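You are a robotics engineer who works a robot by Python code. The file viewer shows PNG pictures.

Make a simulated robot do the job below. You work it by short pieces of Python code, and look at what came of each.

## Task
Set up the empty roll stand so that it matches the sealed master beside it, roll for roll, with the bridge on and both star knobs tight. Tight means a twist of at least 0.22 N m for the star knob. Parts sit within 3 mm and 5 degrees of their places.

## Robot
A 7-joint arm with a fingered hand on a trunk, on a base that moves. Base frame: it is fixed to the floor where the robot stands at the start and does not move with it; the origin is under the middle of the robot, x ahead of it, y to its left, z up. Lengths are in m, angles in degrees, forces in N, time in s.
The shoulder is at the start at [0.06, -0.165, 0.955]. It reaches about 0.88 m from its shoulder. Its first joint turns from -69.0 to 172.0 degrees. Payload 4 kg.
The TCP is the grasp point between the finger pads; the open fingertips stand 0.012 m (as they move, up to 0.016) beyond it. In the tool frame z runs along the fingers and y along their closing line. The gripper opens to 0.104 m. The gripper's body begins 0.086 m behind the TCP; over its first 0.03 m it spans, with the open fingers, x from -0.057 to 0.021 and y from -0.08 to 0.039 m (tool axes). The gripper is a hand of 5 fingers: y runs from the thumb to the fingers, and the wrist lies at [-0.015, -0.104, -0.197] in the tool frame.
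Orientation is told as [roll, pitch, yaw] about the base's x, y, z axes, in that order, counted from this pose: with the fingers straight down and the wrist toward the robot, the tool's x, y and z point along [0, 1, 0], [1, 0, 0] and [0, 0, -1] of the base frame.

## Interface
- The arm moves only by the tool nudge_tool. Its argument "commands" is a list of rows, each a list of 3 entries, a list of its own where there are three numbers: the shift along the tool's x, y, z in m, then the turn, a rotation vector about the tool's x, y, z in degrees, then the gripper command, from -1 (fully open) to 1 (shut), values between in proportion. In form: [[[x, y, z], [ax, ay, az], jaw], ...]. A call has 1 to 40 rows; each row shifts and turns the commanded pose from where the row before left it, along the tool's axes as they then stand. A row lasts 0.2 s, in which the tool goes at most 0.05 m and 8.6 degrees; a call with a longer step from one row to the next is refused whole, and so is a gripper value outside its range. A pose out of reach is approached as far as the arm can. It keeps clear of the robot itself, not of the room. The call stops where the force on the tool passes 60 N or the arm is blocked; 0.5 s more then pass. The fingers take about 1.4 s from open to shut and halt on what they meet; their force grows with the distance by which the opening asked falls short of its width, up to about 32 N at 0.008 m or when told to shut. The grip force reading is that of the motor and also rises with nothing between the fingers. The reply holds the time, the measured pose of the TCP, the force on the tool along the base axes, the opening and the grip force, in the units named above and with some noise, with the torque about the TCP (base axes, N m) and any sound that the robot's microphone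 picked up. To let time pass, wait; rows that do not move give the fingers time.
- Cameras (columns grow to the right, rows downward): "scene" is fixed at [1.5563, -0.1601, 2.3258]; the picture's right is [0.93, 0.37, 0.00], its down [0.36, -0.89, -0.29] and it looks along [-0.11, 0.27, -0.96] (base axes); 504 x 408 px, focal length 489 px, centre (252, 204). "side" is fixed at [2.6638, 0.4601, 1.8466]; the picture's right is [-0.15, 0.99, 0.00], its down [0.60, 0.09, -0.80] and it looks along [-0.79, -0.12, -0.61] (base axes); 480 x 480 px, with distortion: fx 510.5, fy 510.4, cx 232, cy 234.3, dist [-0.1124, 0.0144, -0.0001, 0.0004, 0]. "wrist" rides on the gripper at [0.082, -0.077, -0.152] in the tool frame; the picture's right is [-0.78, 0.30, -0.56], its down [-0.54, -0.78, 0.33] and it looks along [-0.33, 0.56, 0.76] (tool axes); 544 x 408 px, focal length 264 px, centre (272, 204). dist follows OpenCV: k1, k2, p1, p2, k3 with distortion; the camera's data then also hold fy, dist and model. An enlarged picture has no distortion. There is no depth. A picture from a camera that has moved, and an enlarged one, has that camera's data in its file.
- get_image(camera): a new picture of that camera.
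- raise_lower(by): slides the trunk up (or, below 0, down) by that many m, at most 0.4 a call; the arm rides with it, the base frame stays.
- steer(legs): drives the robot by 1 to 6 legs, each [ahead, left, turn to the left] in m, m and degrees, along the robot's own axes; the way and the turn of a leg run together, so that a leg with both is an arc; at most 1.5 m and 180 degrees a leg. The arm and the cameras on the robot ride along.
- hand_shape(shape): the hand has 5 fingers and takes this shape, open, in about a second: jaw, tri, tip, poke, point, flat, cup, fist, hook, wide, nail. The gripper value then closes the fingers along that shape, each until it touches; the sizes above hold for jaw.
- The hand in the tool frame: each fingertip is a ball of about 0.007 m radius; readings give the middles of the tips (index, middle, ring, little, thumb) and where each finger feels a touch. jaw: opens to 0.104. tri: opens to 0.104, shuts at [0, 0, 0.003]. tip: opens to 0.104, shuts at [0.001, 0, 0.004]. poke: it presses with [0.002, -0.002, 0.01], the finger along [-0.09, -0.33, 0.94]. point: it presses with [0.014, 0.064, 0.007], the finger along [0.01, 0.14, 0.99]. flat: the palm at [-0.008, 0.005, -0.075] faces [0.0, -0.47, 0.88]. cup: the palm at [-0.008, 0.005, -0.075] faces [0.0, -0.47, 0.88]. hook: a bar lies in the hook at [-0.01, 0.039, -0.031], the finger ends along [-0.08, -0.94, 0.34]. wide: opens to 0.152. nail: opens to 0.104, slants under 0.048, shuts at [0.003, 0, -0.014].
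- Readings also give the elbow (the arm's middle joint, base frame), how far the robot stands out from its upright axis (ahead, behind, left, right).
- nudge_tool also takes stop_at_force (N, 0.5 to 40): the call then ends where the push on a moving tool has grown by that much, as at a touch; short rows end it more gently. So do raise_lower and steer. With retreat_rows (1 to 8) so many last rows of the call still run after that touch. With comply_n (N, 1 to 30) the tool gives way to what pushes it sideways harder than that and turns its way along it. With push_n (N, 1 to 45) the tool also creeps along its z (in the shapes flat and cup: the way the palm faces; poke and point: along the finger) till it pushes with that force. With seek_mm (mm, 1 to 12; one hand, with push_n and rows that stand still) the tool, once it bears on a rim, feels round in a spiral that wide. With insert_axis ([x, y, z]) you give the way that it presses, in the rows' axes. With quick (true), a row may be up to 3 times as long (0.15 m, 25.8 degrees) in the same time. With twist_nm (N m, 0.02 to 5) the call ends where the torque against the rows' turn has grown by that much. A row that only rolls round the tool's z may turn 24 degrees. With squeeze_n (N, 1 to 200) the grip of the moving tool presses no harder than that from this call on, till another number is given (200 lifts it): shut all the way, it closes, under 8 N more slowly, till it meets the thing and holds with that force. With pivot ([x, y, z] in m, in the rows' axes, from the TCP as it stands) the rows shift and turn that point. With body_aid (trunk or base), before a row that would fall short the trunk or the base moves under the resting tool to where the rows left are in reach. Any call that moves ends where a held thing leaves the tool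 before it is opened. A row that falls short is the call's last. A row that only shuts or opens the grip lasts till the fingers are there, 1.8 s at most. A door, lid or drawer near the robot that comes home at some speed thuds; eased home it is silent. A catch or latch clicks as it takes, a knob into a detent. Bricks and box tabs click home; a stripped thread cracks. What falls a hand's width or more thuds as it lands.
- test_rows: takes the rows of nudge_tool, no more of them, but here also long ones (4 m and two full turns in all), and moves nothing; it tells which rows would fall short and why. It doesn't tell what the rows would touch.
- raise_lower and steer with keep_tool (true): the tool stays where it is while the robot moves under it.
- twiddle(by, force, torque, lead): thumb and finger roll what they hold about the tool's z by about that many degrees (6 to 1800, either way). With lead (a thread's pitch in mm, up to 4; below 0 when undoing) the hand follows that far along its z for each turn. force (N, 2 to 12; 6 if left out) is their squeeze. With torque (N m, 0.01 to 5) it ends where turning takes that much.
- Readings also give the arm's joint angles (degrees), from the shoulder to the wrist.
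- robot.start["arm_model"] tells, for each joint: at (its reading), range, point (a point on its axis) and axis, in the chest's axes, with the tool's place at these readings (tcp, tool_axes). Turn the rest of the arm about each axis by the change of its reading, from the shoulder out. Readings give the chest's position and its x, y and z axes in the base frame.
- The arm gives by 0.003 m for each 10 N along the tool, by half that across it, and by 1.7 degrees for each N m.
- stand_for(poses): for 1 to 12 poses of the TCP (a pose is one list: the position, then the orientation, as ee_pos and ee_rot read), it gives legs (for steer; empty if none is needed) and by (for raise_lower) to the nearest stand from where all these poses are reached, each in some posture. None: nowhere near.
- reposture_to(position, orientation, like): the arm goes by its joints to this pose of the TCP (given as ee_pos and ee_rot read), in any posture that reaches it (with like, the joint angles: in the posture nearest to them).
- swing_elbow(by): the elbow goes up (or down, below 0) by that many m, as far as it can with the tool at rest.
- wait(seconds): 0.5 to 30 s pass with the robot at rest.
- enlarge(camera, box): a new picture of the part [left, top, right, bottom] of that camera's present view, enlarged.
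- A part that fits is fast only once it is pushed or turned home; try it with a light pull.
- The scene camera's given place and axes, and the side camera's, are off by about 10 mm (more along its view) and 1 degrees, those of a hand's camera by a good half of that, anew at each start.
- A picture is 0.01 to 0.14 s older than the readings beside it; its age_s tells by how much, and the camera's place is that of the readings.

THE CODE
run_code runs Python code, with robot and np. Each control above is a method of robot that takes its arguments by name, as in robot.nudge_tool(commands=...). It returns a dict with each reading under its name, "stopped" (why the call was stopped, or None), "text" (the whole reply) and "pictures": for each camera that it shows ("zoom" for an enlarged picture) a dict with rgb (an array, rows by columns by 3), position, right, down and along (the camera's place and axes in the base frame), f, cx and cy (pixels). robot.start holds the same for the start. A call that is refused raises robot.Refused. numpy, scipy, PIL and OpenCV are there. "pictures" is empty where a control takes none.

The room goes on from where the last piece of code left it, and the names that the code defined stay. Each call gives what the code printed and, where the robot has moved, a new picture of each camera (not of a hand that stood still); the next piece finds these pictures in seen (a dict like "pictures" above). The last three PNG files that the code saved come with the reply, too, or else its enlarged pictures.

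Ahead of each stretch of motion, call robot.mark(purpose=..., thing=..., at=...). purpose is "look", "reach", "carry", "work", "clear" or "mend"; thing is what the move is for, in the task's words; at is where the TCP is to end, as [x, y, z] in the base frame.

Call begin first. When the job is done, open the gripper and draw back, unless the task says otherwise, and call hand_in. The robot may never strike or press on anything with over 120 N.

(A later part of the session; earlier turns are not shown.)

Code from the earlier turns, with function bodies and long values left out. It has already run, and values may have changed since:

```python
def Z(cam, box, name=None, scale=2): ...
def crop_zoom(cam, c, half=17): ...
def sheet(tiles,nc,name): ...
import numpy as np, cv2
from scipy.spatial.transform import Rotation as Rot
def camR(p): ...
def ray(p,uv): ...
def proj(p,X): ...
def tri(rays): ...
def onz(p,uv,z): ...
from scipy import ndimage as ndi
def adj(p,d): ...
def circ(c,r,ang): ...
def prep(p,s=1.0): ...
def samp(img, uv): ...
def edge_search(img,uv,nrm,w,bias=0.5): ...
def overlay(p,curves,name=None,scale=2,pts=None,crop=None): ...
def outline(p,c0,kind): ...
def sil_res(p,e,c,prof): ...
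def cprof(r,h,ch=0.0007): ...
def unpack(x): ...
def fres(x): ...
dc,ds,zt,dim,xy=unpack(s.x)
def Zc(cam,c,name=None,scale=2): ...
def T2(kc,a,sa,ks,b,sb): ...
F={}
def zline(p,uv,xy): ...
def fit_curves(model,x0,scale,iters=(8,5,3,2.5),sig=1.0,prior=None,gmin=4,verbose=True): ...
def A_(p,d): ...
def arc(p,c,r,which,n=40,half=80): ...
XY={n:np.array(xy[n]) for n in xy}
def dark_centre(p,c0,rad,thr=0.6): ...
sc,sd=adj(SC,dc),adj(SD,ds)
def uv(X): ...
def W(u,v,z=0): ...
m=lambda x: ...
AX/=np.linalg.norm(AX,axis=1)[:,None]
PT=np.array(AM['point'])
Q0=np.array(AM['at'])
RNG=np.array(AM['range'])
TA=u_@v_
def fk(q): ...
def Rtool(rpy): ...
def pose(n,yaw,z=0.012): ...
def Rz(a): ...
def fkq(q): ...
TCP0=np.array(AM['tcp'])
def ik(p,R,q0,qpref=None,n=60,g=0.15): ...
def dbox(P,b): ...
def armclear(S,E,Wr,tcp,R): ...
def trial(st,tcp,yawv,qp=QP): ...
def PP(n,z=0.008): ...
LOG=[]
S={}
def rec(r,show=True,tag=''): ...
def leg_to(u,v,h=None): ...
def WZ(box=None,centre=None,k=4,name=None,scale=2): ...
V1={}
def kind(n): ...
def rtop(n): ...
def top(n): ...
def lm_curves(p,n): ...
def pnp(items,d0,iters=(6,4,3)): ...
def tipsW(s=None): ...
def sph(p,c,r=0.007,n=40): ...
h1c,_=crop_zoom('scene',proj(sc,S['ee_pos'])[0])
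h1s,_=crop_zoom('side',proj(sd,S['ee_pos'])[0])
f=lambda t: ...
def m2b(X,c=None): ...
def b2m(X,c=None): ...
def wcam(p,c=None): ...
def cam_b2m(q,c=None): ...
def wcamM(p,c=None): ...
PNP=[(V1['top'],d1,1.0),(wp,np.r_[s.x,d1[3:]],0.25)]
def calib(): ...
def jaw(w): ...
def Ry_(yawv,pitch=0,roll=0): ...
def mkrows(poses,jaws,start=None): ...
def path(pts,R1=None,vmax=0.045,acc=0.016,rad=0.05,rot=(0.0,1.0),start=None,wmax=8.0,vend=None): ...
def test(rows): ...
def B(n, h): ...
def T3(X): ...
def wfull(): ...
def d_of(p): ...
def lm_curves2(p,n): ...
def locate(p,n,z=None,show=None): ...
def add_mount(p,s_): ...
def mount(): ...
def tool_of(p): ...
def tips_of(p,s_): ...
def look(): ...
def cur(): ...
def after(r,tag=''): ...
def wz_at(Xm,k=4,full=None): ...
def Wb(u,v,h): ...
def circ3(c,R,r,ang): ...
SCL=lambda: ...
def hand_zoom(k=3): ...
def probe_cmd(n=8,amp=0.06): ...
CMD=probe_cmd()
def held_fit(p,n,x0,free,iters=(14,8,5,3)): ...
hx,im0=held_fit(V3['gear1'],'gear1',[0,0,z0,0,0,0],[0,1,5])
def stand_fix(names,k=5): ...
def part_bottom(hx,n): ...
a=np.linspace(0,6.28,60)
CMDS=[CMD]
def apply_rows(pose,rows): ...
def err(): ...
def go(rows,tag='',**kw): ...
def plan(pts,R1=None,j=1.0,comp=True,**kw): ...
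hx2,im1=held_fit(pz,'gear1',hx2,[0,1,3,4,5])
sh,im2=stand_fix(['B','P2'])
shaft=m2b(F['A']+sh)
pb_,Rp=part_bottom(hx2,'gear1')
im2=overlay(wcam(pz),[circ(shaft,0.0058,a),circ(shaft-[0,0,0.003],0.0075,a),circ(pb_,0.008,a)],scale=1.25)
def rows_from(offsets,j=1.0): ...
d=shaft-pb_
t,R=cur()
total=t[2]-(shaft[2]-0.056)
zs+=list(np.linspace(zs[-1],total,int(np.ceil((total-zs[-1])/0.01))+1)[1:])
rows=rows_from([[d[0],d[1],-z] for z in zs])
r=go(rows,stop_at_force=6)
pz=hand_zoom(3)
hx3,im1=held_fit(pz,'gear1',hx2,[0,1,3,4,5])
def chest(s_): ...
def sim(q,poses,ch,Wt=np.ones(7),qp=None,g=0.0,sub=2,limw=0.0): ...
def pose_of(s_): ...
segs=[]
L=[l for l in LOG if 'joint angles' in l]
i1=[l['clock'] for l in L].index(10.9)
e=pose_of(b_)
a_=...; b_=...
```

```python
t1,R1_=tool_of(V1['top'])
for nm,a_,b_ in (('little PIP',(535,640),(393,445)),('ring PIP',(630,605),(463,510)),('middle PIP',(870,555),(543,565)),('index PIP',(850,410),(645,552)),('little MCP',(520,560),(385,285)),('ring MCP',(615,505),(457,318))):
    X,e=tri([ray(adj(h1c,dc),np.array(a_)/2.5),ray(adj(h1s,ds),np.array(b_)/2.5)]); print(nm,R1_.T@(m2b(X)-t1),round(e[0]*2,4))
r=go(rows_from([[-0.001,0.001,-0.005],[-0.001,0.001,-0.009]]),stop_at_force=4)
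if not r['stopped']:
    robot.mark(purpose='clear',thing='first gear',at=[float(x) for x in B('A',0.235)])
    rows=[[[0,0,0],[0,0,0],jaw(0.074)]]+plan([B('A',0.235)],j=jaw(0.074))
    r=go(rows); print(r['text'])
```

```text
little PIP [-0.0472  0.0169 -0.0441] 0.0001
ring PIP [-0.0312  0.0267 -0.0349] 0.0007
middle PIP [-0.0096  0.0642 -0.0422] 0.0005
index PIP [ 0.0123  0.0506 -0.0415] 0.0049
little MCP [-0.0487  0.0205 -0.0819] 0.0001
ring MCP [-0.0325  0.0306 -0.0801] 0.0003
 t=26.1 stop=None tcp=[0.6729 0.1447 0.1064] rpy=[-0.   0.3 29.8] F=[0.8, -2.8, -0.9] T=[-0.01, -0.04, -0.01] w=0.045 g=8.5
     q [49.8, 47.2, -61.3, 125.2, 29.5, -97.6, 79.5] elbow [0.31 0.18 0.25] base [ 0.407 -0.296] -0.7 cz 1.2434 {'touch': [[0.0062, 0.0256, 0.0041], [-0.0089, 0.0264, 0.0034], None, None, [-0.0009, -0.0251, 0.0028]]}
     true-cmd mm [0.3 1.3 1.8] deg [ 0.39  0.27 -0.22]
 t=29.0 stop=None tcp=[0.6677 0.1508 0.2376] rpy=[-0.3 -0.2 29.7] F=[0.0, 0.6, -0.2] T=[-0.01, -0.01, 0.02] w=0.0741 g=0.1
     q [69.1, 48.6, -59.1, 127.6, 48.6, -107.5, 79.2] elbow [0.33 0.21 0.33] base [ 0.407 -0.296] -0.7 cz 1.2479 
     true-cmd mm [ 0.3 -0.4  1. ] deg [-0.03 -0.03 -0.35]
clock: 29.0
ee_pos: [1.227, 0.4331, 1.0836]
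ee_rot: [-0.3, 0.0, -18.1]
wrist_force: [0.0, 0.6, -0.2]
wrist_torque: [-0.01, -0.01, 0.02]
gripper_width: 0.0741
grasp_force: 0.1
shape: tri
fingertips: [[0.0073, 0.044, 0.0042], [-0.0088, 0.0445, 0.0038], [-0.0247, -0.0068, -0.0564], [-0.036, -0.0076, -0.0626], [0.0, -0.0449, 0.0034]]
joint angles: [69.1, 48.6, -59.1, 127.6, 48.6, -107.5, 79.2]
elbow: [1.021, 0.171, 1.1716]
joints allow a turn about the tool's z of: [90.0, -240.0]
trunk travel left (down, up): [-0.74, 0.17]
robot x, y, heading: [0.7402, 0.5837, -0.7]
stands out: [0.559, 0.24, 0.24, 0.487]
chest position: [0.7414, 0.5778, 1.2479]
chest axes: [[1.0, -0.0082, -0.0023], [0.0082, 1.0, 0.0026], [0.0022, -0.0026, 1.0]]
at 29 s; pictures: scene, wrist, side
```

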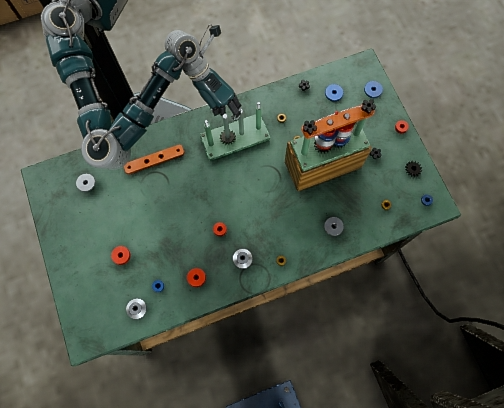

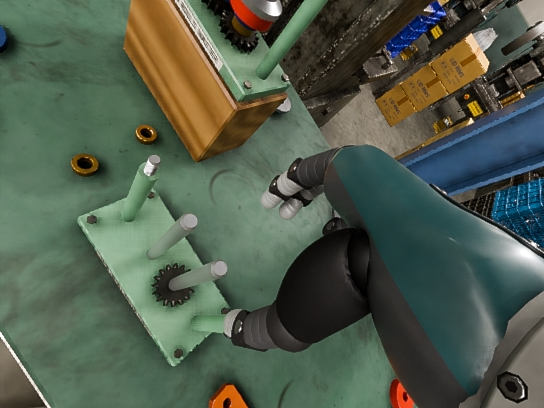

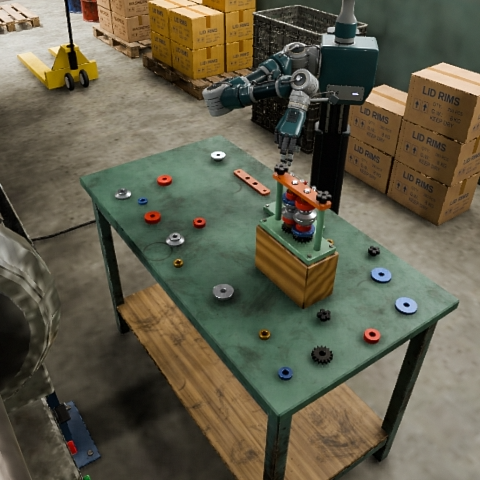

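```python
def hand_spheres(w):
    h=w/2; L=[(0.009,h+0.007,0.0035,0.007),(0.010,h+0.017,-0.013,0.009),(0.011,0.55*h+0.028,-0.041,0.010),(-0.009,h+0.007,0.0035,0.007),(-0.009,h+0.019,-0.013,0.009),(-0.01,0.55*h+0.036,-0.042,0.010),
    (-0.031,0.027,-0.035,0.010),(-0.028,0.003,-0.043,0.009),(-0.025,-0.006,-0.06,0.007),(-0.047,0.017,-0.044,0.010),(-0.041,0,-0.052,0.008),(-0.036,-0.007,-0.065,0.007),(-0.049,0.02,-0.082,0.011),(-0.032,0.03,-0.08,0.011),(-0.01,0.034,-0.08,0.012),(0.011,0.03,-0.08,0.012),
    (0,-h-0.008,0.003,0.008),(0,-h-0.010,-0.02,0.011),(0,-0.3*h-0.038,-0.055,0.015),(0,-0.045,-0.09,0.018),
    (-0.015,-0.066,-0.147,0.038),(-0.015,-0.104,-0.197,0.055),(0.082,-0.077,-0.152,0.022),(0.05,-0.08,-0.16,0.012)]
    for x in(-0.04,-0.018,0.004):
        for s in(0.2,0.5,0.8): L.append((x,0.02-0.075*s,-0.09-0.048*s,0.018))
    return np.array(L)
OBS={'block':(0.813,1.04,0.285,0.397,0,0.177),'mtop':(0.824,1.03,0.310,0.374,0.17,0.345)}
def dstand(P):
    d=np.full(len(P),9.)
    for n,r,h in(('P1',0.009,0.18),('A',0.008,0.173),('B',0.008,0.173),('P2',0.009,0.18)):
        c=uv(F[n]); dr=np.maximum(0,np.linalg.norm(P[:,:2]-c,axis=1)-r); d=np.minimum(d,np.hypot(dr,np.maximum(0,P[:,2]-h)))
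    return d
SOFT=RNG.copy().astype(float); SOFT[5]=[-107.5,107.5]; SOFT[[0,1,2,4,6]]+=[7,-7]; SOFT[3]=[4,138]
def simrun(q,ch,poses,w=0.06,hr=0.0):
    global RNG
    keep=RNG; RNG=SOFT
    try: o=sim(q,poses,ch)
    finally: RNG=keep
    HS=hand_spheres(w); s=np.linspace(0,1,10)[:,None]; res={'armM':9,'armS':9,'handM':9,'handS':9,'err':0,'tab':9}
    for (qq,pts,e),(p,R) in zip(o,poses):
        P=T3(np.vstack([pts[1]+(pts[3]-pts[1])*s,pts[3]+(pts[5]-pts[3])*s])); rad=np.r_[np.linspace(0.05,0.058,10),np.linspace(0.058,0.042,10)]
        H=T3(p+HS[:,:3]@R.T)
        res['armM']=min(res['armM'],*[(dbox(P,b)-rad).min() for b in OBS.values()]); res['armS']=min(res['armS'],(dstand(P)-rad).min())
        res['handM']=min(res['handM'],*[(dbox(H,b)-HS[:,3]).min() for b in OBS.values()]); res['handS']=min(res['handS'],(dstand(H)-HS[:,3]).min())
        res['tab']=min(res['tab'],(P[:,2]-rad).min()); res['err']=max(res['err'],e)
    Qs=np.array([x[0] for x in o]); res['dq']=np.abs(np.diff(np.vstack([q,Qs]),axis=0)).max()
    return o[-1][0],{k:round(float(v),3) for k,v in res.items()},T3(o[-1][1][3])[0].round(2)
def station(u,v,h,cz=1.247):
    c=m2b(W(u,v,zt)); c[2]=cz; return c,Rz(h)
def UV(n): return uv(XY[n]) if n in XY else uv(F[n])
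HOV=0.192
def route_out(n):   # from over the stand to over the part
    u,v=UV(n)
    if n=='brass4': return [Wb(0.86,0.16,0.225),Wb(u,v-0.01,0.12),B(n,0.04)]
    if u>1.03 and v>0.28: return [Wb(0.88,0.14,0.225),Wb(1.17,0.17,0.19),Wb(max(u,1.17),v-0.02 if u>1.1 else 0.5,0.14),B(n,0.09),B(n,0.04)]
    if u>0.85: return [Wb(0.86,0.14,0.225),B(n,0.14),B(n,0.04)]
def route_in(n,sh):
    r=route_out(n)[::-1]; r[0]=B(n,0.05); return r+[B(sh,0.222),B(sh,HOV)]
def simseq(st,seq,q,pose,verbose=True):
    ch=station(*st); worst={}
    for n,yp,sh,ys in seq:
        for nm,pts,R,w in ((n+' out',route_out(n)+[B(n,0.012)],Ry_(yp),0.06),(n+' in',route_in(n,sh),Ry_(ys),0.05),('down',[B(sh,0.105)],Ry_(ys),0.05),('up',[B(sh,0.225)],Ry_(ys),0.06)):
            ps=path(pts,R,start=pose,rad=0.1,rot=(0.1,0.85)); q,res,el=simrun(q,ch,ps,w); pose=ps[-1]
            if verbose and nm!='up': print('  ',nm,len(ps),q.round(0),el,res)
def carry_pose(st):
    c,Rc=chest(S); c2,Rc2=station(*st); t,R=cur(); return c2+Rc2@Rc.T@(t-c),Rc2@Rc.T@R
for st,ys in (((1.30,-0.25,-5),25),((1.40,-0.22,-22),-135)):
    pose=carry_pose(st); print(st,T3(pose[0]))
    q=np.array(S['joint angles'])
    ps=path([B('gear2',0.15),B('gear2',0.012)],Ry_(0),start=pose,rad=0.1); q,res,el=simrun(q,station(*st),ps); print(q.round(0),el,res); pose=ps[-1]
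    ps=path(route_in('gear2','B')+[B('B',0.105)],Ry_(ys),start=pose,rad=0.1,rot=(0.1,0.75)); q,res,el=simrun(q,station(*st),ps); print(q.round(0),el,res); pose=ps[-1]
    ps=path([B('B',0.225)],Ry_(ys),start=pose); q,res,el=simrun(q,station(*st),ps); pose=ps[-1]
    simseq(st,[('brass2',-35,'A',ys),('brass4',-45,'B',ys),('blueS2',-10,'A',ys),('blueL1',0,'B',ys),('redS2',0,'B',ys)],q,pose)
```

```text
(1.3, -0.25, -5) [[1.5287 0.2114 0.2385]]
[ 41.  88. -72.  93.  43. -41.  78.] [0.98 0.16 0.38] {'armM': 0.023, 'armS': 0.225, 'handM': 0.086, 'handS': 0.387, 'err': 0.0, 'tab': 0.17, 'dq': 7.778}
[ 143.  140.  -59.   62.   55. -108.  -77.] [ 0.94 -0.05  0.21] {'armM': 0.024, 'armS': 0.103, 'handM': 0.082, 'handS': -0.0, 'err': 0.237, 'tab': 0.149, 'dq': 39.065}
   brass2 out 24 [  98.   79. -140.   66.   63.  -42.   91.] [1.03 0.19 0.4 ] {'armM': -0.028, 'armS': 0.142, 'handM': 0.034, 'handS': 0.042, 'err': 0.128, 'tab': 0.135, 'dq': 25.656}
   brass2 in 25 [ 118.  136.  -58.   49.   75. -103.  -75.] [ 0.89 -0.08  0.3 ] {'armM': -0.027, 'armS': 0.161, 'handM': 0.039, 'handS': 0.024, 'err': 0.213, 'tab': 0.145, 'dq': 48.987}
   down 5 [127. 138. -65.  45.  72. -97. -82.] [ 0.9  -0.08  0.26] {'armM': 0.266, 'armS': 0.108, 'handM': 0.144, 'handS': 0.008, 'err': 0.0, 'tab': 0.206, 'dq': 2.51}
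   brass4 out 15 [  80.  133. -125.  111.   29.  -45.  103.] [ 0.87 -0.08  0.43] {'armM': 0.084, 'armS': 0.121, 'handM': 0.0, 'handS': 0.042, 'err': 0.126, 'tab': 0.106, 'dq': 67.38}
   brass4 in 14 [  34.  129. -136.   67.   45.   69.   58.] [ 0.93 -0.    0.57] {'armM': 0.101, 'armS': 0.124, 'handM': 0.002, 'handS': 0.024, 'err': 0.131, 'tab': 0.181, 'dq': 85.944}
   down 5 [  54.  128. -140.   64.   31.   59.   61.] [ 0.9  -0.04  0.51] {'armM': 0.244, 'armS': 0.115, 'handM': 0.11, 'handS': -0.0, 'err': 0.0, 'tab': 0.265, 'dq': 8.517}
   blueS2 out 24 [-59. 120.   2.  67.  75. -22.  86.] [1.1  0.22 0.48] {'armM': 0.058, 'armS': 0.22, 'handM': 0.081, 'handS': 0.042, 'err': 0.104, 'tab': 0.23, 'dq': 38.646}
   blueS2 in 25 [ 119.  136.  -58.   49.   75. -103.  -75.] [ 0.89 -0.08  0.3 ] {'armM': 0.06, 'armS': 0.176, 'handM': 0.084, 'handS': 0.024, 'err': 0.229, 'tab': 0.201, 'dq': 48.858}
   down 5 [127. 138. -65.  45.  72. -97. -82.] [ 0.9  -0.08  0.26] {'armM': 0.266, 'armS': 0.108, 'handM': 0.144, 'handS': 0.008, 'err': 0.0, 'tab': 0.206, 'dq': 2.509}
   blueL1 out 18 [  79.  104. -140.  138.   -5.  -64.  119.] [0.92 0.08 0.4 ] {'armM': 0.137, 'armS': 0.169, 'handM': 0.08, 'handS': 0.042, 'err': 0.144, 'tab': 0.132, 'dq': 50.863}
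   blueL1 in 17 [  52.  140. -117.  116.  -61.    0.  137.] [ 0.91 -0.09  0.55] {'armM': 0.143, 'armS': 0.12, 'handM': 0.085, 'handS': 0.024, 'err': 0.222, 'tab': 0.151, 'dq': 78.5}
   down 5 [  54.  128. -140.   64.   31.   59.   61.] [ 0.9  -0.04  0.51] {'armM': 0.171, 'armS': 0.106, 'handM': 0.11, 'handS': -0.0, 'err': 0.179, 'tab': 0.258, 'dq': 85.944}
   redS2 out 19 [-54. 140. -31. 120. 157.  41.  16.] [1.2  0.22 0.54] {'armM': 0.104, 'armS': 0.221, 'handM': 0.08, 'handS': 0.042, 'err': 0.094, 'tab': 0.175, 'dq': 41.543}
   redS2 in 19 [ -25.  100. -139.   67.  103.  105.   48.] [0.97 0.14 0.45] {'armM': 0.105, 'armS': 0.192, 'handM': 0.086, 'handS': 0.024, 'err': 0.12, 'tab': 0.179, 'dq': 43.824}
   down 5 [ -23.   94. -132.   64.  102.   95.   45.] [0.96 0.13 0.42] {'armM': 0.135, 'armS': 0.115, 'handM': 0.11, 'handS': -0.0, 'err': 0.0, 'tab': 0.265, 'dq': 2.861}
(1.4, -0.22, -22) [[1.4838 0.2882 0.2385]]
[ 41.  77. -65.  91.  46. -42.  59.] [1.01 0.11 0.34] {'armM': 0.045, 'armS': 0.217, 'handM': 0.086, 'handS': 0.387, 'err': 0.0, 'tab': 0.17, 'dq': 6.888}
[  68.  112. -102.   69.   76.  -82.  123.] [ 0.94 -0.05  0.44] {'armM': 0.045, 'armS': 0.099, 'handM': 0.037, 'handS': 0.008, 'err': 0.033, 'tab': 0.181, 'dq': 12.47}
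   brass2 out 24 [-59. 129.  -7.  65.  81. -22. 100.] [1.11 0.2  0.5 ] {'armM': 0.008, 'armS': 0.215, 'handM': 0.034, 'handS': 0.04, 'err': 0.109, 'tab': 0.246, 'dq': 27.983}
   brass2 in 25 [ 21. 115. -80.  57. 107. -70. 108.] [0.97 0.01 0.52] {'armM': 0.008, 'armS': 0.181, 'handM': 0.034, 'handS': 0.02, 'err': 0.097, 'tab': 0.246, 'dq': 15.065}
   down 5 [ 21. 106. -87.  54. 108. -63. 112.] [0.96 0.03 0.47] {'armM': 0.076, 'armS': 0.098, 'handM': 0.064, 'handS': 0.011, 'err': 0.0, 'tab': 0.265, 'dq': 2.853}
   brass4 out 17 [  39.  112. -100.  102.   24.  -28.  123.] [ 0.95 -0.02  0.49] {'armM': 0.088, 'armS': 0.122, 'handM': 0.0, 'handS': 0.028, 'err': 0.0, 'tab': 0.17, 'dq': 12.465}
   brass4 in 17 [ 24. 120. -78.  72. 101. -72. 118.] [ 0.97 -0.02  0.55] {'armM': 0.068, 'armS': 0.124, 'handM': 0.002, 'handS': 0.018, 'err': 0.0, 'tab': 0.181, 'dq': 10.215}
   down 5 [ 25. 111. -85.  69. 100. -65. 123.] [0.96 0.01 0.5 ] {'armM': 0.056, 'armS': 0.099, 'handM': 0.044, 'handS': 0.007, 'err': 0.0, 'tab': 0.265, 'dq': 2.826}
   blueS2 out 26 [-59. 125.  13.  69.  72. -23.  78.] [1.1  0.19 0.49] {'armM': 0.056, 'armS': 0.215, 'handM': 0.038, 'handS': 0.04, 'err': 0.133, 'tab': 0.265, 'dq': 25.199}
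   blueS2 in 26 [ 22. 115. -80.  57. 106. -71. 108.] [0.97 0.   0.52] {'armM': 0.056, 'armS': 0.181, 'handM': 0.037, 'handS': 0.02, 'err': 0.122, 'tab': 0.263, 'dq': 20.73}
   down 5 [ 23. 106. -87.  54. 107. -64. 112.] [0.96 0.02 0.47] {'armM': 0.076, 'armS': 0.098, 'handM': 0.064, 'handS': 0.011, 'err': 0.0, 'tab': 0.265, 'dq': 2.831}
   blueL1 out 24 [  85.  111. -140.  138.   -3.  -50.   97.] [ 0.93 -0.05  0.4 ] {'armM': 0.09, 'armS': 0.213, 'handM': 0.045, 'handS': 0.036, 'err': 0.077, 'tab': 0.159, 'dq': 31.497}
   blueL1 in 24 [ 73. 117. -88.  72.  68. -97. 116.] [ 0.93 -0.08  0.44] {'armM': 0.068, 'armS': 0.181, 'handM': 0.042, 'handS': 0.018, 'err': 0.081, 'tab': 0.164, 'dq': 21.211}
   down 5 [  77.  113. -104.   69.   71.  -85.  122.] [ 0.93 -0.06  0.42] {'armM': 0.056, 'armS': 0.099, 'handM': 0.044, 'handS': 0.007, 'err': 0.0, 'tab': 0.265, 'dq': 5.225}
   redS2 out 24 [ 102.   90. -140.  121.   23.  -49.   91.] [0.97 0.07 0.39] {'armM': 0.086, 'armS': 0.211, 'handM': 0.042, 'handS': 0.04, 'err': 0.056, 'tab': 0.17, 'dq': 16.893}
   redS2 in 25 [ 70. 117. -87.  72.  70. -95. 116.] [ 0.94 -0.08  0.45] {'armM': 0.068, 'armS': 0.181, 'handM': 0.042, 'handS': 0.018, 'err': 0.054, 'tab': 0.181, 'dq': 14.249}
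   down 5 [  74.  113. -103.   69.   73.  -84.  122.] [ 0.93 -0.06  0.43] {'armM': 0.056, 'armS': 0.099, 'handM': 0.044, 'handS': 0.007, 'err': 0.0, 'tab': 0.265, 'dq': 5.124}
at 29 s; pictures: none, as the robot has not moved
```

```python
import os,time
print(os.cpu_count())
KS=np.array([[[0,-a[2],a[1]],[a[2],0,-a[0]],[-a[1],a[0],0]] for a in AX]); KS2=KS@KS; I3=np.eye(3)
def fkq(q):
    d=np.radians(np.asarray(q)-Q0); Rs=I3+np.sin(d)[:,None,None]*KS+(1-np.cos(d))[:,None,None]*KS2
    ts=PT-np.einsum('nij,nj->ni',Rs,PT); R=I3;t=np.zeros(3);RR=np.empty((7,3,3));TT=np.empty((7,3))
    for i in range(7):
        RR[i]=R;TT[i]=t; t=t+R@ts[i]; R=R@Rs[i]
    return R@TCP0+t,R@TA,np.einsum('nij,nj->ni',RR,PT)+TT,np.einsum('nij,nj->ni',RR,AX)
def evalst(st,ys,q0,verbose=False):
    ch=station(*st); pose=carry_pose(st); q=np.array(q0,float); W_={}
    def run(nm,pts,R,**k):
        nonlocal q,pose
        ps=path(pts,R,start=pose,rad=0.1,**k); q,res,el=simrun(q,ch,ps,0.055); pose=ps[-1]
        if verbose: print('  ',nm,len(ps),q.round(0),el,res)
        for kk,v in res.items(): W_[kk]=(max if kk in('err','dq') else min)(W_.get(kk,v),v)
    run('gear',[B('gear2',0.15),B('gear2',0.012)],Ry_(-10))
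    for i,(n,yp,sh) in enumerate([('gear2',0,'B'),('brass2',-40,'A'),('brass4',-45,'B'),('blueS2',-10,'A'),('blueL1',0,'B'),('redS2',-10,'B')]):
        if i: run(n+' out',[B(psh,0.225)]+route_out(n)+[B(n,0.012)],Ry_(yp),rot=(0.15,0.85))
        run(n+' in',route_in(n,sh),Ry_(ys),rot=(0.1,0.9)); run('down',[B(sh,0.105)],Ry_(ys)); psh=sh
    return W_
t0=time.time()
for st,ys in (((1.32,-0.255,-35,1.247),25),((1.33,-0.255,-45,1.22),25),((1.36,-0.25,-35,1.247),25),((1.40,-0.225,-45,1.247),25),((1.45,-0.18,-55,1.247),-135),((1.50,-0.11,-70,1.247),-135),((1.40,-0.225,-45,1.247),-135),((1.40,-0.225,-45,1.31),-135)):
    print(st,ys,T3(station(*st)[0]+station(*st)[1]@PT[1])[0].round(3),evalst(st,ys,S['joint angles']),round(time.time()-t0))
```

```text
2
(1.32, -0.255, -35, 1.247) 25 [ 1.172 -0.161  0.403] {'armM': -0.006, 'armS': 0.108, 'handM': 0.001, 'handS': -0.0, 'err': 0.054, 'tab': 0.165, 'dq': 24.515} 1
(1.33, -0.255, -45, 1.22) 25 [ 1.168 -0.188  0.376] {'armM': 0.012, 'armS': 0.108, 'handM': 0.001, 'handS': -0.0, 'err': 0.032, 'tab': 0.17, 'dq': 20.499} 2
(1.36, -0.25, -35, 1.247) 25 [ 1.212 -0.156  0.403] {'armM': 0.005, 'armS': 0.108, 'handM': 0.001, 'handS': -0.0, 'err': 0.05, 'tab': 0.167, 'dq': 25.948} 3
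(1.4, -0.225, -45, 1.247) 25 [ 1.238 -0.158  0.403] {'armM': 0.018, 'armS': 0.108, 'handM': 0.001, 'handS': -0.0, 'err': 0.038, 'tab': 0.084, 'dq': 43.146} 4
(1.45, -0.18, -55, 1.247) -135 [ 1.279 -0.142  0.403] {'armM': 0.027, 'armS': 0.098, 'handM': 0.001, 'handS': 0.007, 'err': 0.094, 'tab': 0.17, 'dq': 19.534} 5
(1.5, -0.11, -70, 1.247) -135 [ 1.325 -0.118  0.403] {'armM': 0.03, 'armS': 0.095, 'handM': 0.001, 'handS': 0.007, 'err': 0.046, 'tab': 0.17, 'dq': 19.348} 6
(1.4, -0.225, -45, 1.247) -135 [ 1.238 -0.158  0.403] {'armM': 0.021, 'armS': 0.098, 'handM': 0.001, 'handS': 0.007, 'err': 0.184, 'tab': 0.17, 'dq': 72.395} 7
(1.4, -0.225, -45, 1.31) -135 [ 1.238 -0.158  0.467] {'armM': 0.031, 'armS': 0.098, 'handM': 0.001, 'handS': 0.007, 'err': 0.099, 'tab': 0.17, 'dq': 83.902} 8
at 29 s; pictures: none, as the robot has not moved
```

```python
for st,ys in (((1.38,-0.24,-45,1.22),25),((1.50,-0.11,-70,1.247),-135)):
    print(st,ys); evalst(st,ys,S['joint angles'],True)
```

```text
(1.38, -0.24, -45, 1.22) 25
   gear 11 [ 58.  39. -66.  76.  37. -62.  53.] [1.03 0.08 0.24] {'armM': 0.057, 'armS': 0.183, 'handM': 0.101, 'handS': 0.403, 'err': 0.0, 'tab': 0.17, 'dq': 8.619}
   gear2 in 22 [ 69.  98. -72.  58. 127. -74. -67.] [ 0.87 -0.19  0.39] {'armM': 0.06, 'armS': 0.174, 'handM': 0.083, 'handS': 0.026, 'err': 0.003, 'tab': 0.181, 'dq': 17.217}
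   down 5 [ 66.  96. -85.  56. 141. -62. -78.] [ 0.87 -0.17  0.39] {'armM': 0.258, 'armS': 0.115, 'handM': 0.108, 'handS': -0.0, 'err': 0.0, 'tab': 0.265, 'dq': 4.372}
   brass2 out 26 [ 67.  26. -60.  34.  33. -60.  57.] [1.1  0.13 0.26] {'armM': 0.018, 'armS': 0.124, 'handM': 0.042, 'handS': 0.004, 'err': 0.011, 'tab': 0.17, 'dq': 20.704}
   brass2 in 25 [ 69.  88. -61.  35. 120. -85. -76.] [ 0.88 -0.13  0.38] {'armM': 0.02, 'armS': 0.172, 'handM': 0.047, 'handS': 0.026, 'err': 0.012, 'tab': 0.182, 'dq': 20.365}
   down 5 [ 55.  86. -71.  33. 139. -74. -86.] [ 0.88 -0.12  0.36] {'armM': 0.283, 'armS': 0.108, 'handM': 0.143, 'handS': 0.008, 'err': 0.0, 'tab': 0.265, 'dq': 6.105}
   brass4 out 16 [ 32.  88. -59. 102.  40. -54.  86.] [ 0.88 -0.13  0.36] {'armM': 0.098, 'armS': 0.117, 'handM': 0.001, 'handS': 0.009, 'err': 0.0, 'tab': 0.17, 'dq': 22.258}
   brass4 in 14 [ 59.  99. -64.  58. 131. -72. -68.] [ 0.87 -0.19  0.4 ] {'armM': 0.101, 'armS': 0.122, 'handM': 0.001, 'handS': 0.026, 'err': 0.0, 'tab': 0.181, 'dq': 20.704}
   down 5 [ 56.  96. -78.  56. 144. -62. -79.] [ 0.87 -0.17  0.39] {'armM': 0.258, 'armS': 0.115, 'handM': 0.108, 'handS': -0.0, 'err': 0.0, 'tab': 0.265, 'dq': 4.211}
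   blueS2 out 26 [ 66.  15. -44.  28.  31. -51.  24.] [1.16 0.14 0.25] {'armM': 0.061, 'armS': 0.124, 'handM': 0.082, 'handS': 0.004, 'err': 0.0, 'tab': 0.17, 'dq': 21.722}
   blueS2 in 25 [ 55.  88. -46.  35. 118. -85. -76.] [ 0.88 -0.13  0.37] {'armM': 0.06, 'armS': 0.172, 'handM': 0.084, 'handS': 0.026, 'err': 0.0, 'tab': 0.17, 'dq': 32.139}
   down 5 [ 42.  86. -54.  33. 135. -75. -85.] [ 0.88 -0.12  0.35] {'armM': 0.283, 'armS': 0.108, 'handM': 0.143, 'handS': 0.008, 'err': 0.0, 'tab': 0.265, 'dq': 5.913}
   blueL1 out 20 [ -5.  59. -23. 138.  19. -75.  56.] [ 0.93 -0.16  0.19] {'armM': 0.201, 'armS': 0.117, 'handM': 0.083, 'handS': 0.009, 'err': 0.037, 'tab': 0.132, 'dq': 47.842}
   blueL1 in 17 [-10.  75.  45.  58.  91. -92. -61.] [ 0.88 -0.16  0.3 ] {'armM': 0.201, 'armS': 0.192, 'handM': 0.083, 'handS': 0.026, 'err': 0.035, 'tab': 0.127, 'dq': 17.946}
   down 5 [-10.  68.  39.  57.  90. -85. -66.] [ 0.89 -0.16  0.26] {'armM': 0.258, 'armS': 0.115, 'handM': 0.108, 'handS': -0.0, 'err': 0.0, 'tab': 0.203, 'dq': 2.266}
   redS2 out 21 [-59. 140.  24. 115.  36. -41. 120.] [1.01 0.08 0.5 ] {'armM': 0.134, 'armS': 0.124, 'handM': 0.081, 'handS': 0.004, 'err': 0.051, 'tab': 0.151, 'dq': 29.578}
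   redS2 in 19 [ 54.  99. -61.  58. 133. -72. -69.] [ 0.87 -0.18  0.41] {'armM': 0.135, 'armS': 0.192, 'handM': 0.083, 'handS': 0.026, 'err': 0.043, 'tab': 0.216, 'dq': 33.382}
   down 5 [ 51.  96. -74.  56. 145. -61. -79.] [ 0.87 -0.17  0.39] {'armM': 0.258, 'armS': 0.115, 'handM': 0.108, 'handS': -0.0, 'err': 0.0, 'tab': 0.265, 'dq': 4.12}
(1.5, -0.11, -70, 1.247) -135
   gear 10 [ 57.  32. -72.  84.  38. -57.  44.] [1.07 0.06 0.24] {'armM': 0.079, 'armS': 0.241, 'handM': 0.089, 'handS': 0.374, 'err': 0.0, 'tab': 0.17, 'dq': 8.321}
   gear2 in 24 [ 103.   59. -117.   52.   70.  -91.  106.] [ 0.99 -0.05  0.44] {'armM': 0.068, 'armS': 0.181, 'handM': 0.042, 'handS': 0.018, 'err': 0.009, 'tab': 0.181, 'dq': 12.567}
   down 5 [  92.   56. -118.   49.   72.  -82.  110.] [ 0.99 -0.03  0.4 ] {'armM': 0.056, 'armS': 0.099, 'handM': 0.044, 'handS': 0.007, 'err': 0.0, 'tab': 0.265, 'dq': 3.386}
   brass2 out 26 [  82.   17. -117.   45.   69.  -42.   67.] [1.12 0.15 0.35] {'armM': 0.03, 'armS': 0.108, 'handM': 0.036, 'handS': 0.007, 'err': 0.0, 'tab': 0.17, 'dq': 12.354}
   brass2 in 25 [  98.   49. -123.   27.   80.  -83.   93.] [1.   0.01 0.43] {'armM': 0.031, 'armS': 0.177, 'handM': 0.036, 'handS': 0.02, 'err': 0.0, 'tab': 0.182, 'dq': 14.441}
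   down 5 [  85.   45. -121.   19.   84.  -76.   93.] [1.01 0.03 0.37] {'armM': 0.076, 'armS': 0.095, 'handM': 0.064, 'handS': 0.011, 'err': 0.0, 'tab': 0.265, 'dq': 4.021}
   brass4 out 18 [  98.   68. -135.   90.   46.  -33.   79.] [ 0.98 -0.11  0.41] {'armM': 0.076, 'armS': 0.105, 'handM': 0.001, 'handS': 0.011, 'err': 0.0, 'tab': 0.17, 'dq': 19.348}
   brass4 in 16 [ 107.   57. -127.   52.   75.  -89.  107.] [ 0.99 -0.05  0.45] {'armM': 0.068, 'armS': 0.124, 'handM': 0.001, 'handS': 0.018, 'err': 0.0, 'tab': 0.181, 'dq': 11.827}
   down 5 [  96.   55. -126.   49.   78.  -80.  111.] [ 0.99 -0.03  0.41] {'armM': 0.056, 'armS': 0.099, 'handM': 0.044, 'handS': 0.007, 'err': 0.0, 'tab': 0.265, 'dq': 3.545}
   blueS2 out 27 [  83.   11. -119.   48.   81.  -31.   41.] [1.15 0.17 0.35] {'armM': 0.056, 'armS': 0.109, 'handM': 0.041, 'handS': 0.007, 'err': 0.005, 'tab': 0.17, 'dq': 12.913}
   blueS2 in 26 [ 100.   48. -131.   27.   86.  -82.   93.] [1.01 0.01 0.43] {'armM': 0.074, 'armS': 0.178, 'handM': 0.042, 'handS': 0.02, 'err': 0.003, 'tab': 0.181, 'dq': 14.535}
   down 5 [  87.   44. -128.   19.   90.  -74.   94.] [1.01 0.03 0.38] {'armM': 0.076, 'armS': 0.095, 'handM': 0.064, 'handS': 0.011, 'err': 0.0, 'tab': 0.265, 'dq': 4.212}
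   blueL1 out 25 [  92.   73. -139.  136.    9.  -42.   80.] [ 0.98 -0.14  0.39] {'armM': 0.076, 'armS': 0.106, 'handM': 0.046, 'handS': 0.011, 'err': 0.034, 'tab': 0.17, 'dq': 18.38}
   blueL1 in 23 [ 111.   56. -135.   52.   81.  -86.  108.] [ 0.99 -0.04  0.46] {'armM': 0.068, 'armS': 0.181, 'handM': 0.043, 'handS': 0.018, 'err': 0.046, 'tab': 0.181, 'dq': 14.732}
   down 5 [  99.   54. -134.   49.   83.  -77.  112.] [ 0.99 -0.02  0.42] {'armM': 0.056, 'armS': 0.099, 'handM': 0.044, 'handS': 0.007, 'err': 0.0, 'tab': 0.265, 'dq': 3.685}
   redS2 out 25 [  97.   40. -135.  116.   25.  -47.  101.] [1.03 0.05 0.42] {'armM': 0.056, 'armS': 0.108, 'handM': 0.044, 'handS': 0.007, 'err': 0.031, 'tab': 0.17, 'dq': 14.935}
   redS2 in 23 [ 112.   55. -137.   52.   82.  -85.  108.] [ 0.99 -0.04  0.47] {'armM': 0.068, 'armS': 0.181, 'handM': 0.042, 'handS': 0.018, 'err': 0.029, 'tab': 0.181, 'dq': 13.048}
   down 5 [ 100.   53. -137.   49.   85.  -77.  112.] [ 0.99 -0.02  0.43] {'armM': 0.056, 'armS': 0.099, 'handM': 0.044, 'handS': 0.007, 'err': 0.0, 'tab': 0.265, 'dq': 3.729}
at 29 s; pictures: none, as the robot has not moved
```

```python
def route_out(n):
    u,v=UV(n)
    if n=='brass4': return [Wb(0.87,0.17,0.225),Wb(u,v-0.008,0.12),B(n,0.04)]
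    if n=='brass2': return [Wb(0.88,0.17,0.225),Wb(1.15,0.20,0.2),Wb(1.17,0.48,0.16),B(n,0.09),B(n,0.04)]
    if u>1.03 and v>0.28: return [Wb(0.88,0.17,0.225),Wb(1.16,0.20,0.2),B(n,0.12),B(n,0.04)]
    if u>0.85: return [Wb(0.88,0.16,0.225),B(n,0.16),B(n,0.04)]
SEQ2=[('gear2',-50,'B'),('brass2',-40,'A'),('brass4',-60,'B'),('blueS2',-30,'A'),('blueL1',-100,'B'),('redS2',-70,'B')]
def evalst(st,ys,q0,verbose=False):
    ch=station(*st); pose=carry_pose(st); q=np.array(q0,float); W_={}
    def run(nm,pts,R,**k):
        nonlocal q,pose
        ps=path(pts,R,start=pose,rad=0.1,**k); q,res,el=simrun(q,ch,ps,0.055); pose=ps[-1]
        if verbose: print('  ',nm,len(ps),q.round(0),el,res)
        for kk,v in res.items(): W_[kk]=(max if kk in('err','dq') else min)(W_.get(kk,v),v)
    run('gear',[B('gear2',0.15),B('gear2',0.012)],Ry_(SEQ2[0][1]))
    for i,(n,yp,sh) in enumerate(SEQ2):
        if i: run(n+' out',[B(psh,0.225)]+route_out(n)+[B(n,0.012)],Ry_(yp),rot=(0.2,0.85))
        run(n+' in',route_in(n,sh),Ry_(ys),rot=(0.1,0.9)); run('down',[B(sh,0.105)],Ry_(ys)); psh=sh
    return W_
for st in ((1.46,-0.17,-57,1.247),(1.47,-0.16,-62,1.247),(1.48,-0.145,-65,1.247),(1.49,-0.13,-65,1.247)):
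    print(st,T3(station(*st)[0]+station(*st)[1]@PT[1])[0].round(3),evalst(st,-130,S['joint angles']))
evalst((1.48,-0.145,-63,1.247),-130,S['joint angles'],True)
```

```text
(1.46, -0.17, -57, 1.247) [ 1.288 -0.138  0.403] {'armM': 0.028, 'armS': 0.094, 'handM': -0.006, 'handS': 0.003, 'err': 0.017, 'tab': 0.17, 'dq': 17.736}
(1.47, -0.16, -62, 1.247) [ 1.296 -0.143  0.403] {'armM': 0.031, 'armS': 0.094, 'handM': -0.006, 'handS': 0.003, 'err': 0.014, 'tab': 0.17, 'dq': 17.12}
(1.48, -0.145, -65, 1.247) [ 1.305 -0.138  0.403] {'armM': 0.031, 'armS': 0.094, 'handM': -0.006, 'handS': 0.003, 'err': 0.012, 'tab': 0.17, 'dq': 16.461}
(1.49, -0.13, -65, 1.247) [ 1.315 -0.123  0.403] {'armM': 0.028, 'armS': 0.094, 'handM': -0.006, 'handS': 0.003, 'err': 0.012, 'tab': 0.17, 'dq': 16.053}
   gear 10 [ 58.  25. -72.  77.  25. -83.  86.] [1.1  0.1  0.24] {'armM': 0.106, 'armS': 0.233, 'handM': 0.099, 'handS': 0.402, 'err': 0.0, 'tab': 0.17, 'dq': 9.06}
   gear2 in 21 [ 111.   66. -127.   60.   71.  -90.  107.] [ 0.97 -0.07  0.45] {'armM': 0.074, 'armS': 0.18, 'handM': 0.016, 'handS': 0.016, 'err': 0.0, 'tab': 0.181, 'dq': 16.608}
   down 5 [  99.   64. -128.   57.   74.  -80.  112.] [ 0.97 -0.05  0.42] {'armM': 0.063, 'armS': 0.097, 'handM': 0.05, 'handS': 0.003, 'err': 0.0, 'tab': 0.265, 'dq': 3.723}
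   brass2 out 25 [  82.   20. -118.   41.   72.  -42.   67.] [1.12 0.15 0.35] {'armM': 0.029, 'armS': 0.107, 'handM': 0.014, 'handS': 0.003, 'err': 0.0, 'tab': 0.17, 'dq': 10.383}
   brass2 in 24 [ 106.   60. -129.   41.   77.  -83.   97.] [ 0.98 -0.03  0.44] {'armM': 0.03, 'armS': 0.178, 'handM': 0.017, 'handS': 0.017, 'err': 0.0, 'tab': 0.182, 'dq': 11.778}
   down 5 [  93.   57. -128.   36.   82.  -74.  100.] [ 0.98 -0.01  0.4 ] {'armM': 0.08, 'armS': 0.094, 'handM': 0.067, 'handS': 0.008, 'err': 0.0, 'tab': 0.265, 'dq': 4.12}
   brass4 out 16 [ 102.   69. -140.   93.   44.  -46.  100.] [ 0.96 -0.08  0.42] {'armM': 0.079, 'armS': 0.105, 'handM': -0.006, 'handS': 0.008, 'err': 0.0, 'tab': 0.17, 'dq': 14.799}
   brass4 in 14 [ 114.   65. -132.   60.   73.  -88.  108.] [ 0.97 -0.07  0.46] {'armM': 0.074, 'armS': 0.144, 'handM': -0.006, 'handS': 0.016, 'err': 0.0, 'tab': 0.181, 'dq': 11.393}
   down 5 [ 102.   63. -133.   57.   77.  -78.  113.] [ 0.97 -0.05  0.43] {'armM': 0.063, 'armS': 0.097, 'handM': 0.05, 'handS': 0.003, 'err': 0.0, 'tab': 0.265, 'dq': 3.858}
   blueS2 out 25 [  83.   10. -120.   43.   71.  -42.   68.] [1.17 0.18 0.35] {'armM': 0.063, 'armS': 0.107, 'handM': 0.015, 'handS': 0.003, 'err': 0.0, 'tab': 0.17, 'dq': 14.364}
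   blueS2 in 24 [ 107.   59. -132.   41.   79.  -82.   97.] [ 0.98 -0.03  0.45] {'armM': 0.084, 'armS': 0.178, 'handM': 0.019, 'handS': 0.017, 'err': 0.0, 'tab': 0.182, 'dq': 13.62}
   down 5 [  94.   57. -130.   36.   84.  -74.  100.] [ 0.98 -0.01  0.4 ] {'armM': 0.08, 'armS': 0.094, 'handM': 0.067, 'handS': 0.008, 'err': 0.0, 'tab': 0.265, 'dq': 4.183}
   blueL1 out 20 [  70.   48. -106.  124.   53. -108.  165.] [1.01 0.02 0.31] {'armM': 0.08, 'armS': 0.104, 'handM': 0.025, 'handS': 0.008, 'err': 0.013, 'tab': 0.171, 'dq': 13.437}
   blueL1 in 17 [ 115.   65. -134.   60.   75.  -88.  108.] [ 0.97 -0.07  0.46] {'armM': 0.074, 'armS': 0.18, 'handM': 0.023, 'handS': 0.016, 'err': 0.013, 'tab': 0.183, 'dq': 11.246}
   down 5 [ 103.   63. -135.   57.   78.  -78.  113.] [ 0.97 -0.05  0.43] {'armM': 0.063, 'armS': 0.097, 'handM': 0.05, 'handS': 0.003, 'err': 0.0, 'tab': 0.265, 'dq': 3.917}
   redS2 out 20 [  94.   25. -130.  105.   58.  -81.  146.] [1.09 0.14 0.41] {'armM': 0.063, 'armS': 0.107, 'handM': 0.017, 'handS': 0.003, 'err': 0.0, 'tab': 0.17, 'dq': 10.081}
   redS2 in 19 [ 115.   65. -135.   60.   75.  -88.  108.] [ 0.97 -0.07  0.46] {'armM': 0.074, 'armS': 0.18, 'handM': 0.016, 'handS': 0.016, 'err': 0.0, 'tab': 0.181, 'dq': 9.693}
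   down 5 [ 103.   63. -135.   57.   78.  -78.  113.] [ 0.97 -0.05  0.43] {'armM': 0.063, 'armS': 0.097, 'handM': 0.05, 'handS': 0.003, 'err': 0.0, 'tab': 0.265, 'dq': 3.923}
at 29 s; pictures: none, as the robot has not moved
```

```python
def base_uv(): 
    b=S['robot x, y, heading']; return T3([b[0],b[1],zt])[0,:2]
def leg_to(u,v,h=None):
    x,y,th=S['robot x, y, heading']; d=(m2b(W(u,v,zt))[:2]-[x,y]); dh=0 if h is None else h-th
    loc=Rz(-th)[:2,:2]@d
    if abs(dh)>1e-6:
        a=np.radians(dh); V=np.array([[np.sin(a),-(1-np.cos(a))],[1-np.cos(a),np.sin(a)]])/a; loc=np.linalg.solve(V,loc)
    return [float(loc[0]),float(loc[1]),float(dh)]
def drive(u,v,h=None,**kw):
    lg=leg_to(u,v,h); print('leg',np.round(lg,3)); r=robot.steer(legs=[lg],**kw); after(r,'drive'); return r
def mk(purpose,thing,at): robot.mark(purpose=purpose,thing=thing,at=[round(float(x),4) for x in at])
mk('reach','second gear',B('gear2',0.012))
r=drive(1.21,-0.305)
if not r['stopped']: r=drive(1.475,-0.155,-62)
CMDS[0]=probe_cmd()
```

```text
leg [0.57  0.549 0.   ]
drive t=33.4 stop=None tcp=[1.4556 0.1539 0.2389] rpy=[-0.3 -0.1 28.8] F=[-0.8, -0.4, 0.2] T=[0.03, 0.0, 0.01] w=0.0741 g=0.0
     q [69.0, 48.8, -59.0, 127.7, 48.7, -107.5, 79.2] elbow [1.12 0.2  0.33] base [ 1.2   -0.299] -1.6 cz 1.2481 
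leg [  0.22    0.233 -60.4  ]
drive t=36.2 stop=None tcp=[1.2271 0.2911 0.2364] rpy=[ -0.2  -0.  -30.2] F=[1.0, -0.4, -0.5] T=[0.0, -0.03, 0.0] w=0.0741 g=0.1
     q [69.0, 48.8, -58.9, 127.7, 48.7, -107.4, 79.1] elbow [1.01 0.03 0.33] base [ 1.48  -0.159] -60.5 cz 1.2487 
cmd-true mm [ 1.3  0.4 -1. ] deg [-0.05  0.16  0.06] rms 0.83 8
at 36 s; pictures: scene, wrist, side
```

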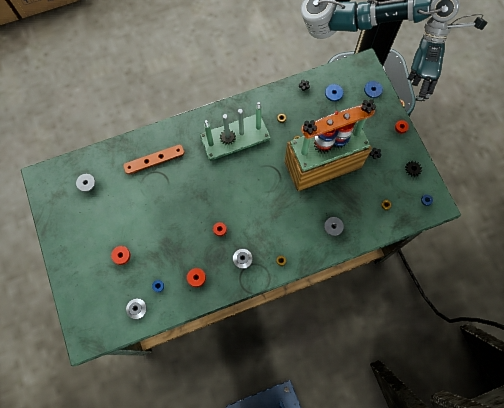

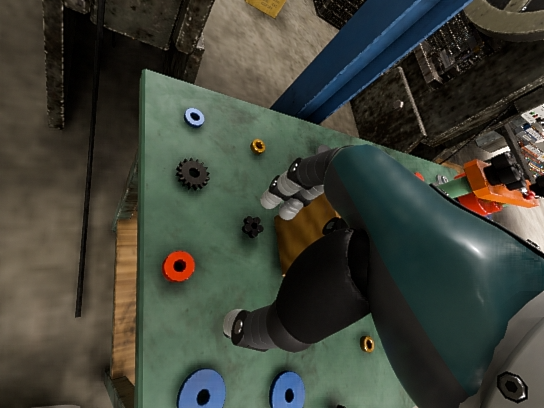

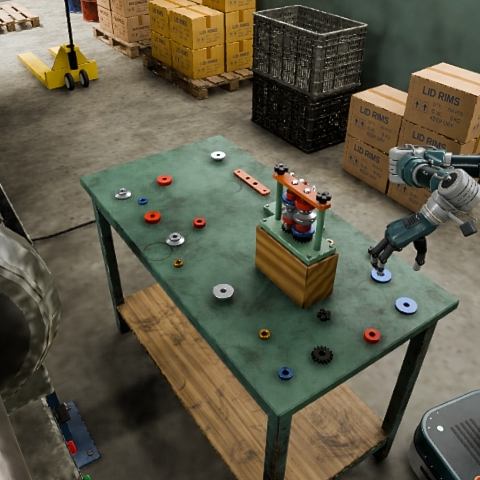

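```python
nm=['blueS2','gear2','brass2','redS2','blueL1','blueL2']
V5={n:wz_at(top(n),5) for n in nm}
d0=d_of(V5['gear2']); d5,mod=pnp([(V5[n],n) for n in nm],d0,iters=(14,8,5,3)); print(d0,d5)
sheet([overlay(A_(V5[k],d5),[C for q,C in mod(d5) if q['_src'] is V5[k]],scale=0.8) for k in nm],3,'a.png')
PNP.append((V5['gear2'],d5,1.0)); CAL=calib()
for p,d,w in PNP:
    a_=adj(p,d); b_=wcamM(p); print(((a_['position']+0.25*a_['along'])-(b_['position']+0.25*b_['along']))*1000, np.degrees(Rot.from_matrix(camR(b_).T@camR(a_)).as_rotvec()).round(2))
def gear_phase(q,c,R=np.eye(3),arcs=(0,360),r=0.0243,dz=0.0):
    th=np.radians(np.arange(arcs[0],arcs[1],1.0)); U=proj(q,circ3(np.array(c)+R@[0,0,dz],R,r,th)); g=samp(prep(q['_src'],0.8),U)[:,1]
    g=g-ndi.uniform_filter1d(g,23,mode='nearest'); z=(-g*np.exp(1j*16*th)).mean()
    return np.degrees(np.angle(z))/16%22.5,abs(z)
pa,_=crop_zoom('scene',proj(sc,np.r_[F['A'][:2],zt+0.06])[0]); qa=A_(pa,dc)
ph1=gear_phase(qa,np.r_[F['A'][:2],zt+0.02+0.007]); 
pg,_=crop_zoom('scene',proj(sc,top('gear2'))[0]); qg=A_(pg,dc); ph2=gear_phase(qg,np.r_[XY['gear2'],zt+0.007]); print(ph1,ph2,gear_phase(wcamM(V5['gear2']),np.r_[XY['gear2'],zt+0.007]))
def teeth(c,ph,R=np.eye(3)): return [circ3(np.array(c),R,r,np.radians(ph+22.5*np.arange(16))) for r in(0.021,0.024,0.027)]
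c=proj(qa,np.r_[F['A'][:2],zt+0.03])[0]; i1=overlay(qa,teeth(np.r_[F['A'][:2],zt+0.032],ph1[0]),scale=4,crop=[c[0]-75,c[1]-75,c[0]+75,c[1]+75]).resize((600,600))
c=proj(qg,top('gear2'))[0]; i2=overlay(qg,teeth(top('gear2'),ph2[0]),scale=4,crop=[c[0]-75,c[1]-75,c[0]+75,c[1]+75]).resize((600,600))
sheet([i1,i2],2,'b.png')
```

```text
fit med res 0.56 n 568 / 640
[-0.0071 -0.0022 -0.0043  0.0066 -0.0017 -0.009 ] [-0.0089 -0.0018 -0.0054  0.0059 -0.0033 -0.0071]
cal [ 0.0103 -0.0048  0.0096  0.0052 -0.0136  0.0087 -0.0003  0.0073 -0.0049 -0.0045  0.0027 -0.0002 -0.0002] rms 0.64
[ 0.3953 -0.0693  0.8025] [0.07 0.01 0.09]
[2.1465 0.6438 0.6064] [0.07 0.02 0.09]
[-0.5874 -0.167   0.3124] [-0.03  0.06 -0.05]
[ 0.048   0.7248 -0.3532] [-0.23 -0.02  0.14]
[ 0.2559 -0.2689  0.162 ] [ 0.01 -0.08 -0.  ]
[-0.1565  0.0282 -0.4951] [ 0.01  0.07 -0.08]
(np.float64(9.398358875512274), np.float64(5.121364550406844)) (np.float64(3.154758683897316), np.float64(1.709148946422739)) (np.float64(3.1312927212307704), np.float64(2.7946277126433463))
at 36 s; pictures: a.png, b.png
```

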